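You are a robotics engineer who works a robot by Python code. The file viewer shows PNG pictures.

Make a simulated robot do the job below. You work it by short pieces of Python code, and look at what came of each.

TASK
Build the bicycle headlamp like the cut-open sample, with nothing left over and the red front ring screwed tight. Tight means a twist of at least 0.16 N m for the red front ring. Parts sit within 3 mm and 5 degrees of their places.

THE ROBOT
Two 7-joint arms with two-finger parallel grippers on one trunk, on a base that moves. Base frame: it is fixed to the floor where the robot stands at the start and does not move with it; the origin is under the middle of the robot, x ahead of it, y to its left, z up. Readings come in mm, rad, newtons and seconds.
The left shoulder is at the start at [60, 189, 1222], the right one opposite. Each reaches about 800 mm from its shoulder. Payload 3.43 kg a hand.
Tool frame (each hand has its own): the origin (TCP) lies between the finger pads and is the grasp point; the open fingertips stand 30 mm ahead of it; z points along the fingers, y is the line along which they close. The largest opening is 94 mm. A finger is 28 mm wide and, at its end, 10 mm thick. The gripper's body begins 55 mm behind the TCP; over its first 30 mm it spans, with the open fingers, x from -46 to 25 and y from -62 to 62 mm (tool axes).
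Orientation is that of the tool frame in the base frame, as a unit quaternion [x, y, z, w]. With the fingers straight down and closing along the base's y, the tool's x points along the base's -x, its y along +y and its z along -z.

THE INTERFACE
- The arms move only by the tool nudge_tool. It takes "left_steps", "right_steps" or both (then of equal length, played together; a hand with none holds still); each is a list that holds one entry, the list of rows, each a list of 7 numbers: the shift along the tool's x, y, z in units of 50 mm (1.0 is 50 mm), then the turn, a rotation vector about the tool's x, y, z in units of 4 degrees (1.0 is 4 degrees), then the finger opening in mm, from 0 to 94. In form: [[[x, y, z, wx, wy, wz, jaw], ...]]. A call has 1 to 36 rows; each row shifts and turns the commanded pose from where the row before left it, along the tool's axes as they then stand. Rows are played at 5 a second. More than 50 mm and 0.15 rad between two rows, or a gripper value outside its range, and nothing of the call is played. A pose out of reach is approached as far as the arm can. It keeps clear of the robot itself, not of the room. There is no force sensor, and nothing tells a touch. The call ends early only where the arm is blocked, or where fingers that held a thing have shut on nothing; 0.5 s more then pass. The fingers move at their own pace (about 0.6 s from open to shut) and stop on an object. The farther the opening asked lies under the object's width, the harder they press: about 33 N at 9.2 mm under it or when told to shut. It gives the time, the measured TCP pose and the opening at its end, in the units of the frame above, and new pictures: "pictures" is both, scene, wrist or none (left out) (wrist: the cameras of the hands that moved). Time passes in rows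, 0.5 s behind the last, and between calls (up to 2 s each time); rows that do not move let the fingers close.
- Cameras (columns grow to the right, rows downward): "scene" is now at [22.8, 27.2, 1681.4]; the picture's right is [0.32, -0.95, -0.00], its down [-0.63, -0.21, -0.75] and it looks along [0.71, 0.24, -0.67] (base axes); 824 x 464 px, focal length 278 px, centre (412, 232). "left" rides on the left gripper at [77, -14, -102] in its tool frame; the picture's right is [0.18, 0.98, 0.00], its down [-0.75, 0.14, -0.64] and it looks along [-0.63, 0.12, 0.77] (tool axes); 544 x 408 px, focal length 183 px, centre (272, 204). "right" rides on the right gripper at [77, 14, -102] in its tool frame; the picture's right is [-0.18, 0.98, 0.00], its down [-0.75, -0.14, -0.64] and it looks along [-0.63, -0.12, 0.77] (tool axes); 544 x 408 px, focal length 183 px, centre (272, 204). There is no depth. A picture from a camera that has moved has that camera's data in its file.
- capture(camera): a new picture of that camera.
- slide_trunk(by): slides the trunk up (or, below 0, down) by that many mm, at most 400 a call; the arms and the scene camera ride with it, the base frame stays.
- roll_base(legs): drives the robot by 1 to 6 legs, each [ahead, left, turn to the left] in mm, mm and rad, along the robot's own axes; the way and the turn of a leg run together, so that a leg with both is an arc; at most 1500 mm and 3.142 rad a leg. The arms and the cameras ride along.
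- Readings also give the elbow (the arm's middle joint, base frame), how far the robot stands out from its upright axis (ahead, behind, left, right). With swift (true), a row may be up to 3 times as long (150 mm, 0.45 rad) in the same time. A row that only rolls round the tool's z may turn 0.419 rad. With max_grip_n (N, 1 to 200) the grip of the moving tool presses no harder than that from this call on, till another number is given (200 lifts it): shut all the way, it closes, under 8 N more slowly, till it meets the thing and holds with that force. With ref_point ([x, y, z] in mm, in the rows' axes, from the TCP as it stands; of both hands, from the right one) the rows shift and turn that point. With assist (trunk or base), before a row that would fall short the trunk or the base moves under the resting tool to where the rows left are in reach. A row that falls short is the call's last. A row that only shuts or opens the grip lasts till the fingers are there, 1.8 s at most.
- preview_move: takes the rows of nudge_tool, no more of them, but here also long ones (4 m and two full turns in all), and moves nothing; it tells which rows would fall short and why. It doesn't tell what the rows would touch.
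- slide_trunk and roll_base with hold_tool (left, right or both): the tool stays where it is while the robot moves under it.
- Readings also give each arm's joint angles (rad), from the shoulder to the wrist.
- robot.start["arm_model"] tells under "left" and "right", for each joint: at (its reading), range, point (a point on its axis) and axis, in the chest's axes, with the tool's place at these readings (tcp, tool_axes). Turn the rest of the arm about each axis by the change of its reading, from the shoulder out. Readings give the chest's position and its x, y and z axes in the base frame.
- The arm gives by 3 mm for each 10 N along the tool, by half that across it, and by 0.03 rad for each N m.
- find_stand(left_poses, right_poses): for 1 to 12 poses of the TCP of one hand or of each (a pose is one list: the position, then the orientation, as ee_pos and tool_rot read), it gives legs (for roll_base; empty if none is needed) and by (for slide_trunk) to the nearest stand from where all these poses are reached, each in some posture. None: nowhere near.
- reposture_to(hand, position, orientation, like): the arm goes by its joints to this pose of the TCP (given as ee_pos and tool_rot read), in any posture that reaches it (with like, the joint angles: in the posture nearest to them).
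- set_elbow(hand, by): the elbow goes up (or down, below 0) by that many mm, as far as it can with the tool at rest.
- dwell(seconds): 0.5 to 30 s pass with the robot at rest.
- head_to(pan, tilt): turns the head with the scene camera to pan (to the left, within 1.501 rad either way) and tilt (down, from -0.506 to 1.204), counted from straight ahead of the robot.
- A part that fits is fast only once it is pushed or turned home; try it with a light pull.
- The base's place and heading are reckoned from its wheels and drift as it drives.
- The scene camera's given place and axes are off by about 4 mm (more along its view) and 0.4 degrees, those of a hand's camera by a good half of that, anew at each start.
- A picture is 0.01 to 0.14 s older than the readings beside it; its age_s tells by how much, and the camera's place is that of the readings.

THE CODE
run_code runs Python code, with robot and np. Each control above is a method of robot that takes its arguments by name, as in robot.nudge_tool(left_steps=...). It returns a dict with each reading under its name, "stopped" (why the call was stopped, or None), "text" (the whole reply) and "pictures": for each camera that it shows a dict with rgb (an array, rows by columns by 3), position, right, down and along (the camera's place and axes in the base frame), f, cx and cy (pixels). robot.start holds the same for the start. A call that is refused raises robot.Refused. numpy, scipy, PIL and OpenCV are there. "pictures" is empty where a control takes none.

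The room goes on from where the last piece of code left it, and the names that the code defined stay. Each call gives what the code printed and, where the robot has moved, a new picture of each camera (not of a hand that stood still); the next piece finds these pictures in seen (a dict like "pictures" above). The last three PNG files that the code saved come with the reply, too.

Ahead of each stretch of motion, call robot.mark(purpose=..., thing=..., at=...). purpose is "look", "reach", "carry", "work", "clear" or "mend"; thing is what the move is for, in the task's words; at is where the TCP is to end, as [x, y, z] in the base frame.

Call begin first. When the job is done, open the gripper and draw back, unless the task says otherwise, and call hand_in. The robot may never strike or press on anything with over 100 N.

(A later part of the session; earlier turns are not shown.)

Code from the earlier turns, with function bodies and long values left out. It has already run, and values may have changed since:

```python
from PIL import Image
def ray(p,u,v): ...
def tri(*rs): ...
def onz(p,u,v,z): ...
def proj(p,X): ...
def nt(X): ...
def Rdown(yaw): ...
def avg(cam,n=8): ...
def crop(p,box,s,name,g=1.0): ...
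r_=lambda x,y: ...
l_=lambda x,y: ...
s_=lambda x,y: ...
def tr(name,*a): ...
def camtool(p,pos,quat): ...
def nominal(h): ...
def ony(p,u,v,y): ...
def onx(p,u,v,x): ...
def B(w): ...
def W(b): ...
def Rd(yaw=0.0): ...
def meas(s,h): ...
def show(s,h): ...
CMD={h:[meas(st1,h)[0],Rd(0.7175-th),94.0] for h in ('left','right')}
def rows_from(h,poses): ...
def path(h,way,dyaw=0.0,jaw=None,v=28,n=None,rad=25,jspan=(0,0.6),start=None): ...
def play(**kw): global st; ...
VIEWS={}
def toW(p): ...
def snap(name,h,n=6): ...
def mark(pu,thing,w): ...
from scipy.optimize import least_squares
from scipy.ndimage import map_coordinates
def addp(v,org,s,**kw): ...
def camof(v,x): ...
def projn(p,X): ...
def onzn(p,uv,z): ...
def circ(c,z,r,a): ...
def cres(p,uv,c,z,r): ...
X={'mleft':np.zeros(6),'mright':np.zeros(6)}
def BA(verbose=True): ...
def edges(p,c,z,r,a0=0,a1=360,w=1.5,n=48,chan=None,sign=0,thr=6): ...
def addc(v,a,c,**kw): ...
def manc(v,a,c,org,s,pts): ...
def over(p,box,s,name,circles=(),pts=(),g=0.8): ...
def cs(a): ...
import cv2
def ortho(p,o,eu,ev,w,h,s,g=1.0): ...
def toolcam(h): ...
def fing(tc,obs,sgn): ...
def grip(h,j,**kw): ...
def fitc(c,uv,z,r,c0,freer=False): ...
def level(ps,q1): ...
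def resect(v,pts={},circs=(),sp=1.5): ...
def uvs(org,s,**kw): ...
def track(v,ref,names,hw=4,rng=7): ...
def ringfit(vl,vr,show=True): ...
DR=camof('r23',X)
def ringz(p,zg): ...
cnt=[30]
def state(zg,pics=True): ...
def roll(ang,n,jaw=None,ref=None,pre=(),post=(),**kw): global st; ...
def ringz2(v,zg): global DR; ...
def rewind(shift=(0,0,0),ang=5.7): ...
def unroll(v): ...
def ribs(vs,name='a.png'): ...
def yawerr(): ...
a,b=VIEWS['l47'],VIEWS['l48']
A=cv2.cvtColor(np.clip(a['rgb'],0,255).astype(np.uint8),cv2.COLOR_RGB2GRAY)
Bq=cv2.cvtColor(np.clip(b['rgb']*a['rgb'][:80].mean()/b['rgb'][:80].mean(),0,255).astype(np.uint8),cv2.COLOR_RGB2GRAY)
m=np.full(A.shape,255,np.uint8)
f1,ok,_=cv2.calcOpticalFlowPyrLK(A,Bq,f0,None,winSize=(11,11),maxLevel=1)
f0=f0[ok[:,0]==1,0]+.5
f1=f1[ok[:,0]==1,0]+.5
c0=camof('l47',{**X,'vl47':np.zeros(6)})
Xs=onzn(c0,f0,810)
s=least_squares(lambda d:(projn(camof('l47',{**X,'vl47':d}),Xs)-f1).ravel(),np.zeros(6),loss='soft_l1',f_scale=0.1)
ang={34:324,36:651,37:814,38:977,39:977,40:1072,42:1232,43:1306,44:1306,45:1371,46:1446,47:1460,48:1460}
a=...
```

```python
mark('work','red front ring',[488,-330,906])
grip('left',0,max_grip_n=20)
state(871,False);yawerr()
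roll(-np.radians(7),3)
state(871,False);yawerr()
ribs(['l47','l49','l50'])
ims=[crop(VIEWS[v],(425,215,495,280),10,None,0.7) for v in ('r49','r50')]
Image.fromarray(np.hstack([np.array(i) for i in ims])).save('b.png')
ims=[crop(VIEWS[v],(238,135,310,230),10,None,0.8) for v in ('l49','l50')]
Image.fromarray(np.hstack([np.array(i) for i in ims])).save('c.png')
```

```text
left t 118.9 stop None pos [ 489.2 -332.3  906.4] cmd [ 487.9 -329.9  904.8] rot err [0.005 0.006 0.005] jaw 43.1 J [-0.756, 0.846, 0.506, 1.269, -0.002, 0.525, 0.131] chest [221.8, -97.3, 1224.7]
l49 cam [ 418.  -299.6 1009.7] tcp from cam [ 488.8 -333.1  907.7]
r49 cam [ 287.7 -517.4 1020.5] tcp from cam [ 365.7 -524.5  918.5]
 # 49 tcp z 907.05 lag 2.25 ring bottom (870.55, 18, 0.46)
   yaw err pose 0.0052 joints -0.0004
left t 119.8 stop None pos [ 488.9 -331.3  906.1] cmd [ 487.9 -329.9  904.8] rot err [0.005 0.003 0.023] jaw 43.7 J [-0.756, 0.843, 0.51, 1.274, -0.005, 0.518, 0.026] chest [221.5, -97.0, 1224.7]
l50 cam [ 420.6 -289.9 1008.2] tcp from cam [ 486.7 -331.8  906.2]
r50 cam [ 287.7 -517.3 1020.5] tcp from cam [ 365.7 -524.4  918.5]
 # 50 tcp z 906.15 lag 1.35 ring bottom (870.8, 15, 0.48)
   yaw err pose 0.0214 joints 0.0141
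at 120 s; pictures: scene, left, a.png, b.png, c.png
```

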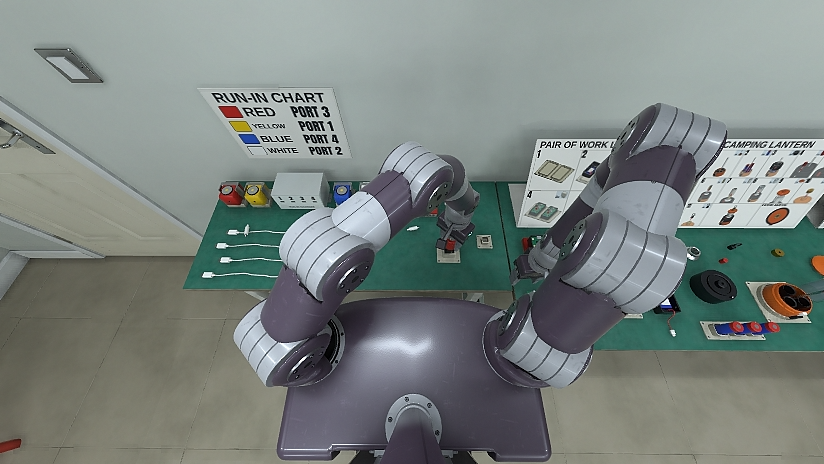

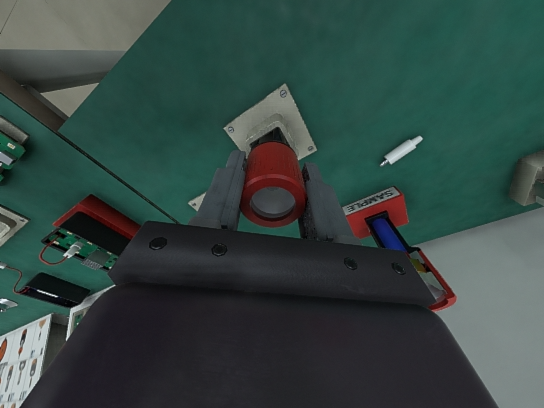

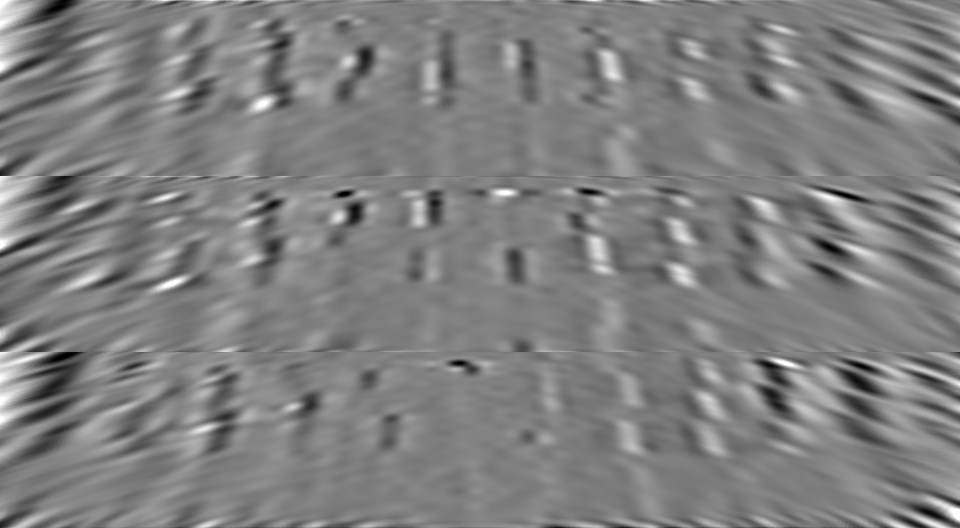

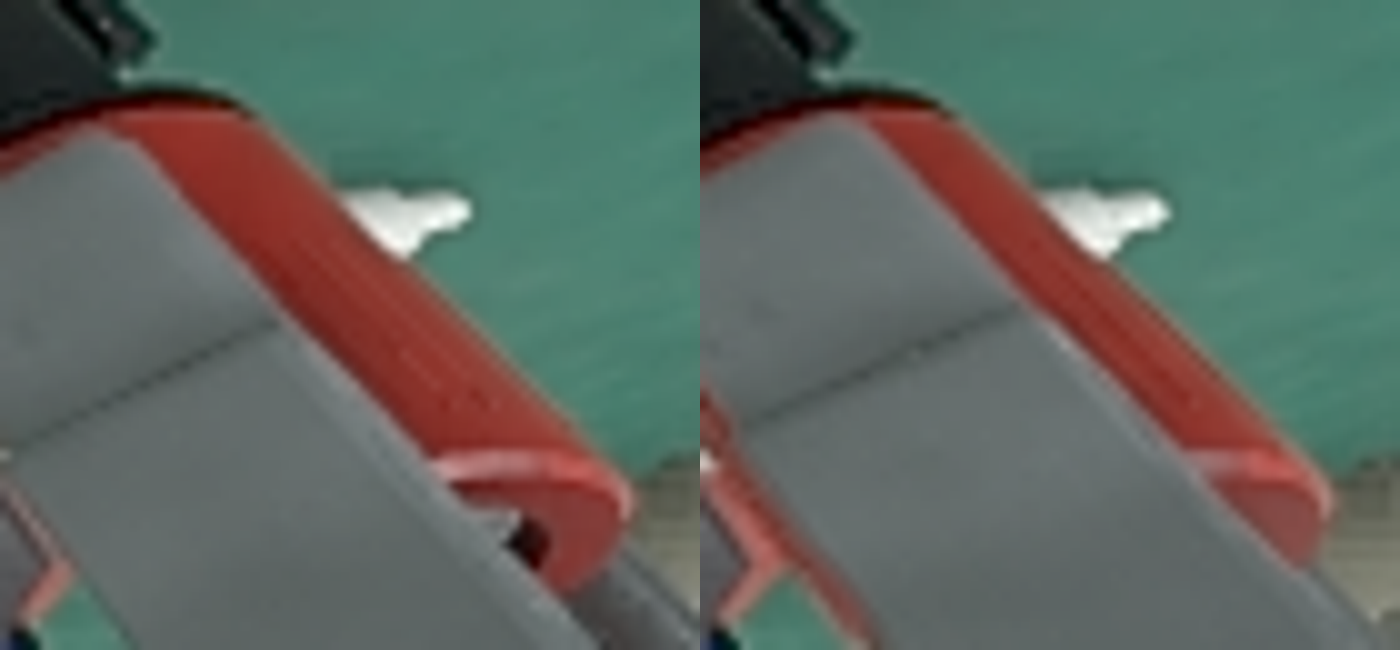

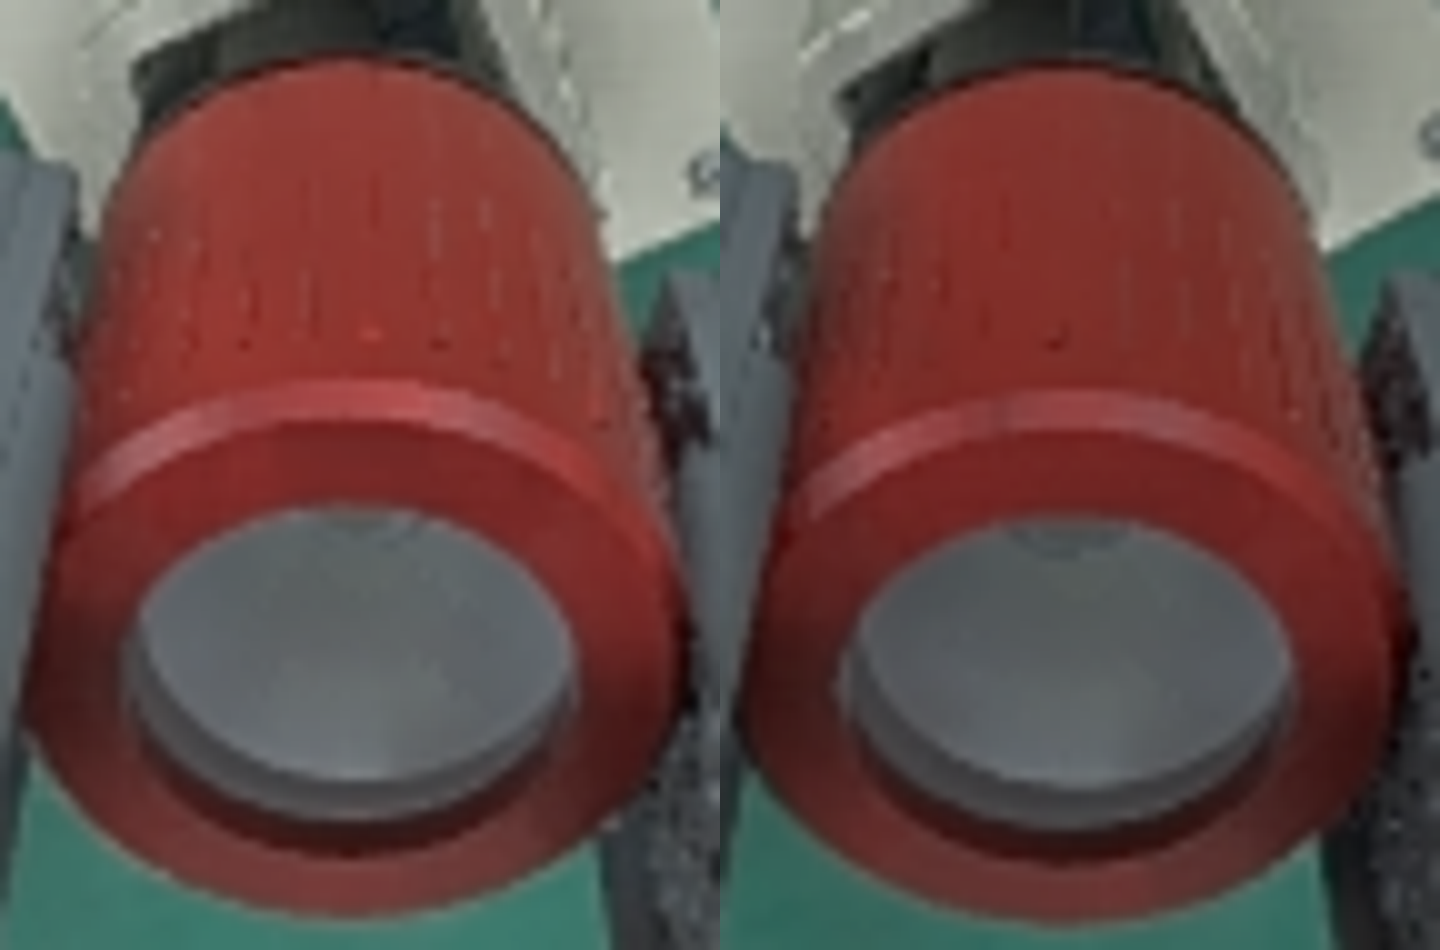

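```python
end=np.array([425,-215,990.])
mark('clear','red front ring',end)
g,q,_=CMD['left']
ps=[(g,q,90)]+path('left',[g+[0,0,78],end],v=30,rad=22,start=(g,q,90))
play(left=ps)
state(871,False);print(ringz2('r%d'%cnt[0],871))
vl,vr='l%d'%cnt[0],'r%d'%cnt[0];X['v'+vl]=np.zeros(6);c=camof(vl,X);d=DR
u1=edges(c,X['aH'],918.3,14.2,chan=(1,-1,0),sign=1,w=2.5);print('top',fitc(c,u1,918.3,14.2,X['aH'],True),X['aH'])
over(d,(380,170,530,310),7,'a.png',[(X['aH'],918.3,14.2),(X['aH'],918.3,20.5)])
u=projn(c,np.r_[X['aH'],870]).astype(int);crop(VIEWS[vl],(u[0]-70,u[1]-70,u[0]+70,u[1]+70),7,'b.png',0.8)
s3=snap('s3','scene')
Image.fromarray(np.vstack([np.array(crop(p,(180,165,560,300),4,None)) for p in (VIEWS['s2'],s3)])).save('c.png')
```

```text
left t 123.1 stop None pos [ 425.5 -216.8  991.9] cmd [ 425. -215.  990.] rot err [-0.     0.003  0.003] jaw 90.4 J [-0.625, 0.291, 0.67, 1.824, 0.005, 0.356, -0.133] chest [222.5, -97.5, 1224.4]
l51 cam [ 359.1 -175.2 1094.3] tcp from cam [ 425.2 -217.1  992.3]
r51 cam [ 287.8 -517.6 1020.4] tcp from cam [ 365.8 -524.7  918.4]
 # 51 tcp z 992.1 lag 2.1 ring bottom (870.9, 32, 0.2)
((870.8, 32, 0.23), 3)
top (array([ 488.646, -330.807,   13.78 ]), np.float64(0.2756014939612467)) [ 488.109 -330.398]
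at 123 s; pictures: scene, left, a.png, b.png, c.png
```

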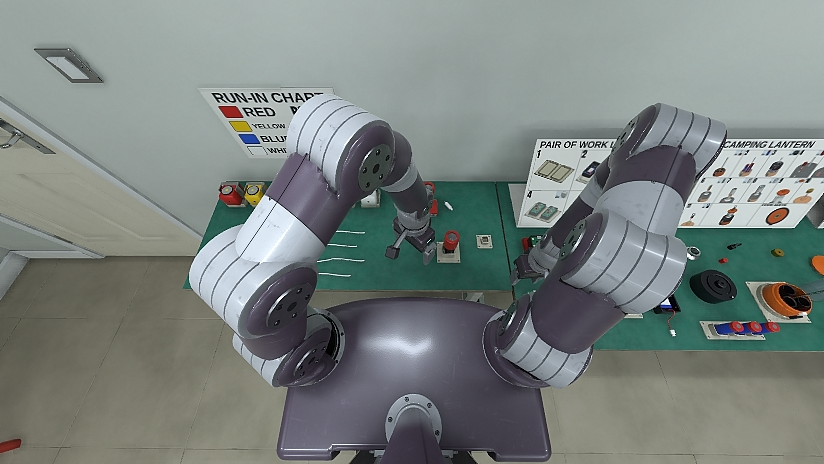

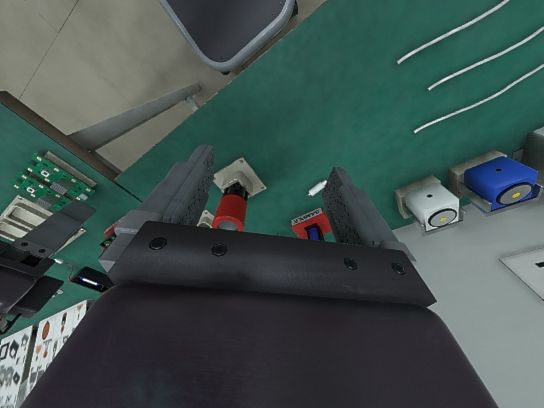

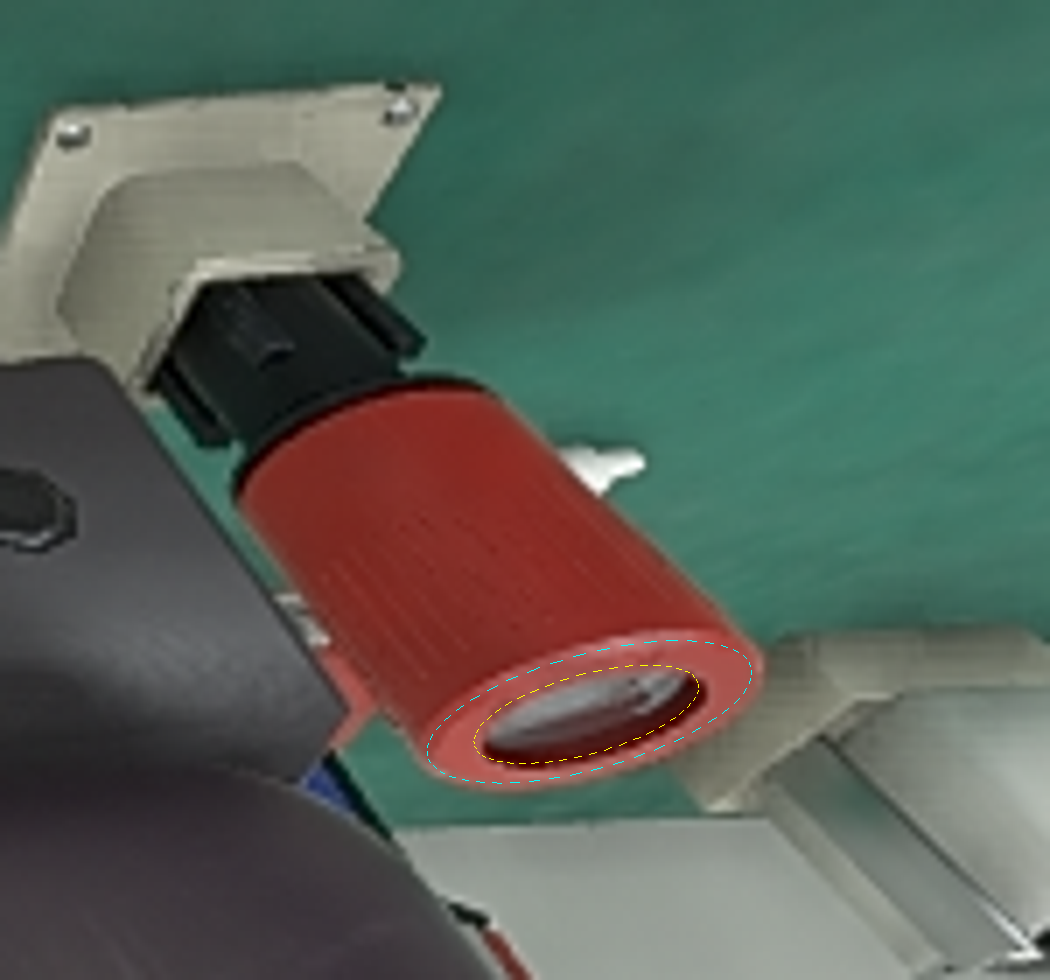

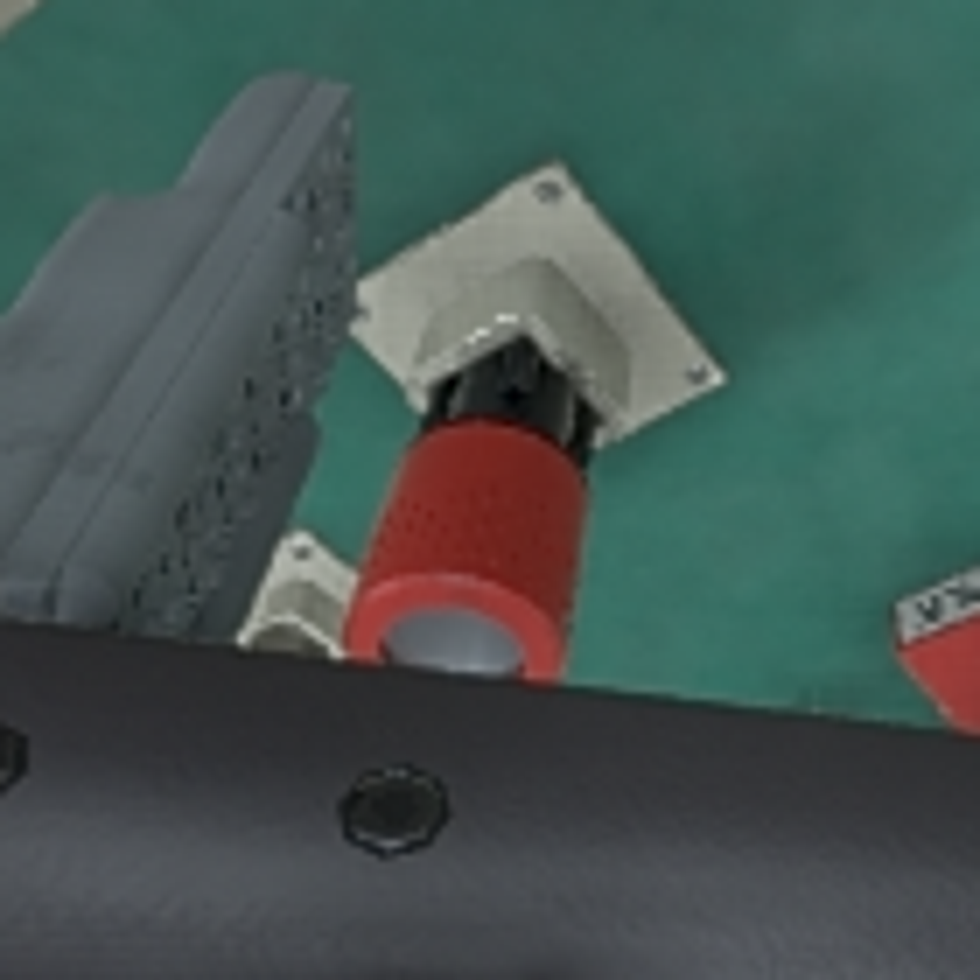

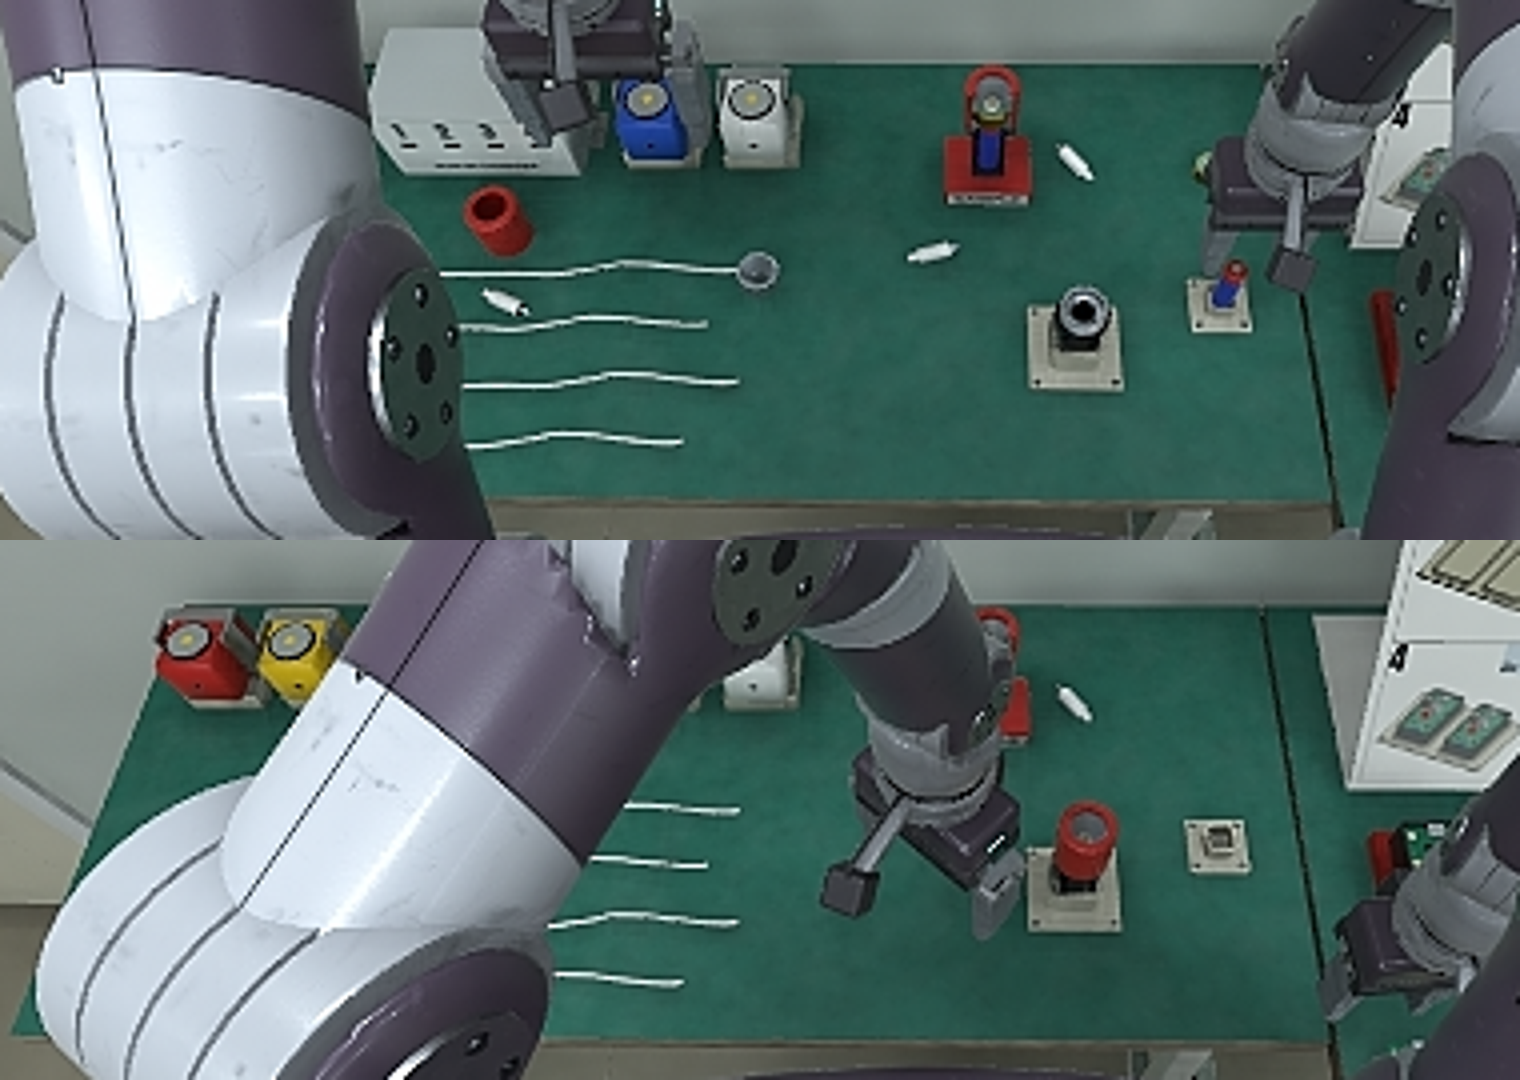

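Request:
hand_in()

```text
Handed in.
```

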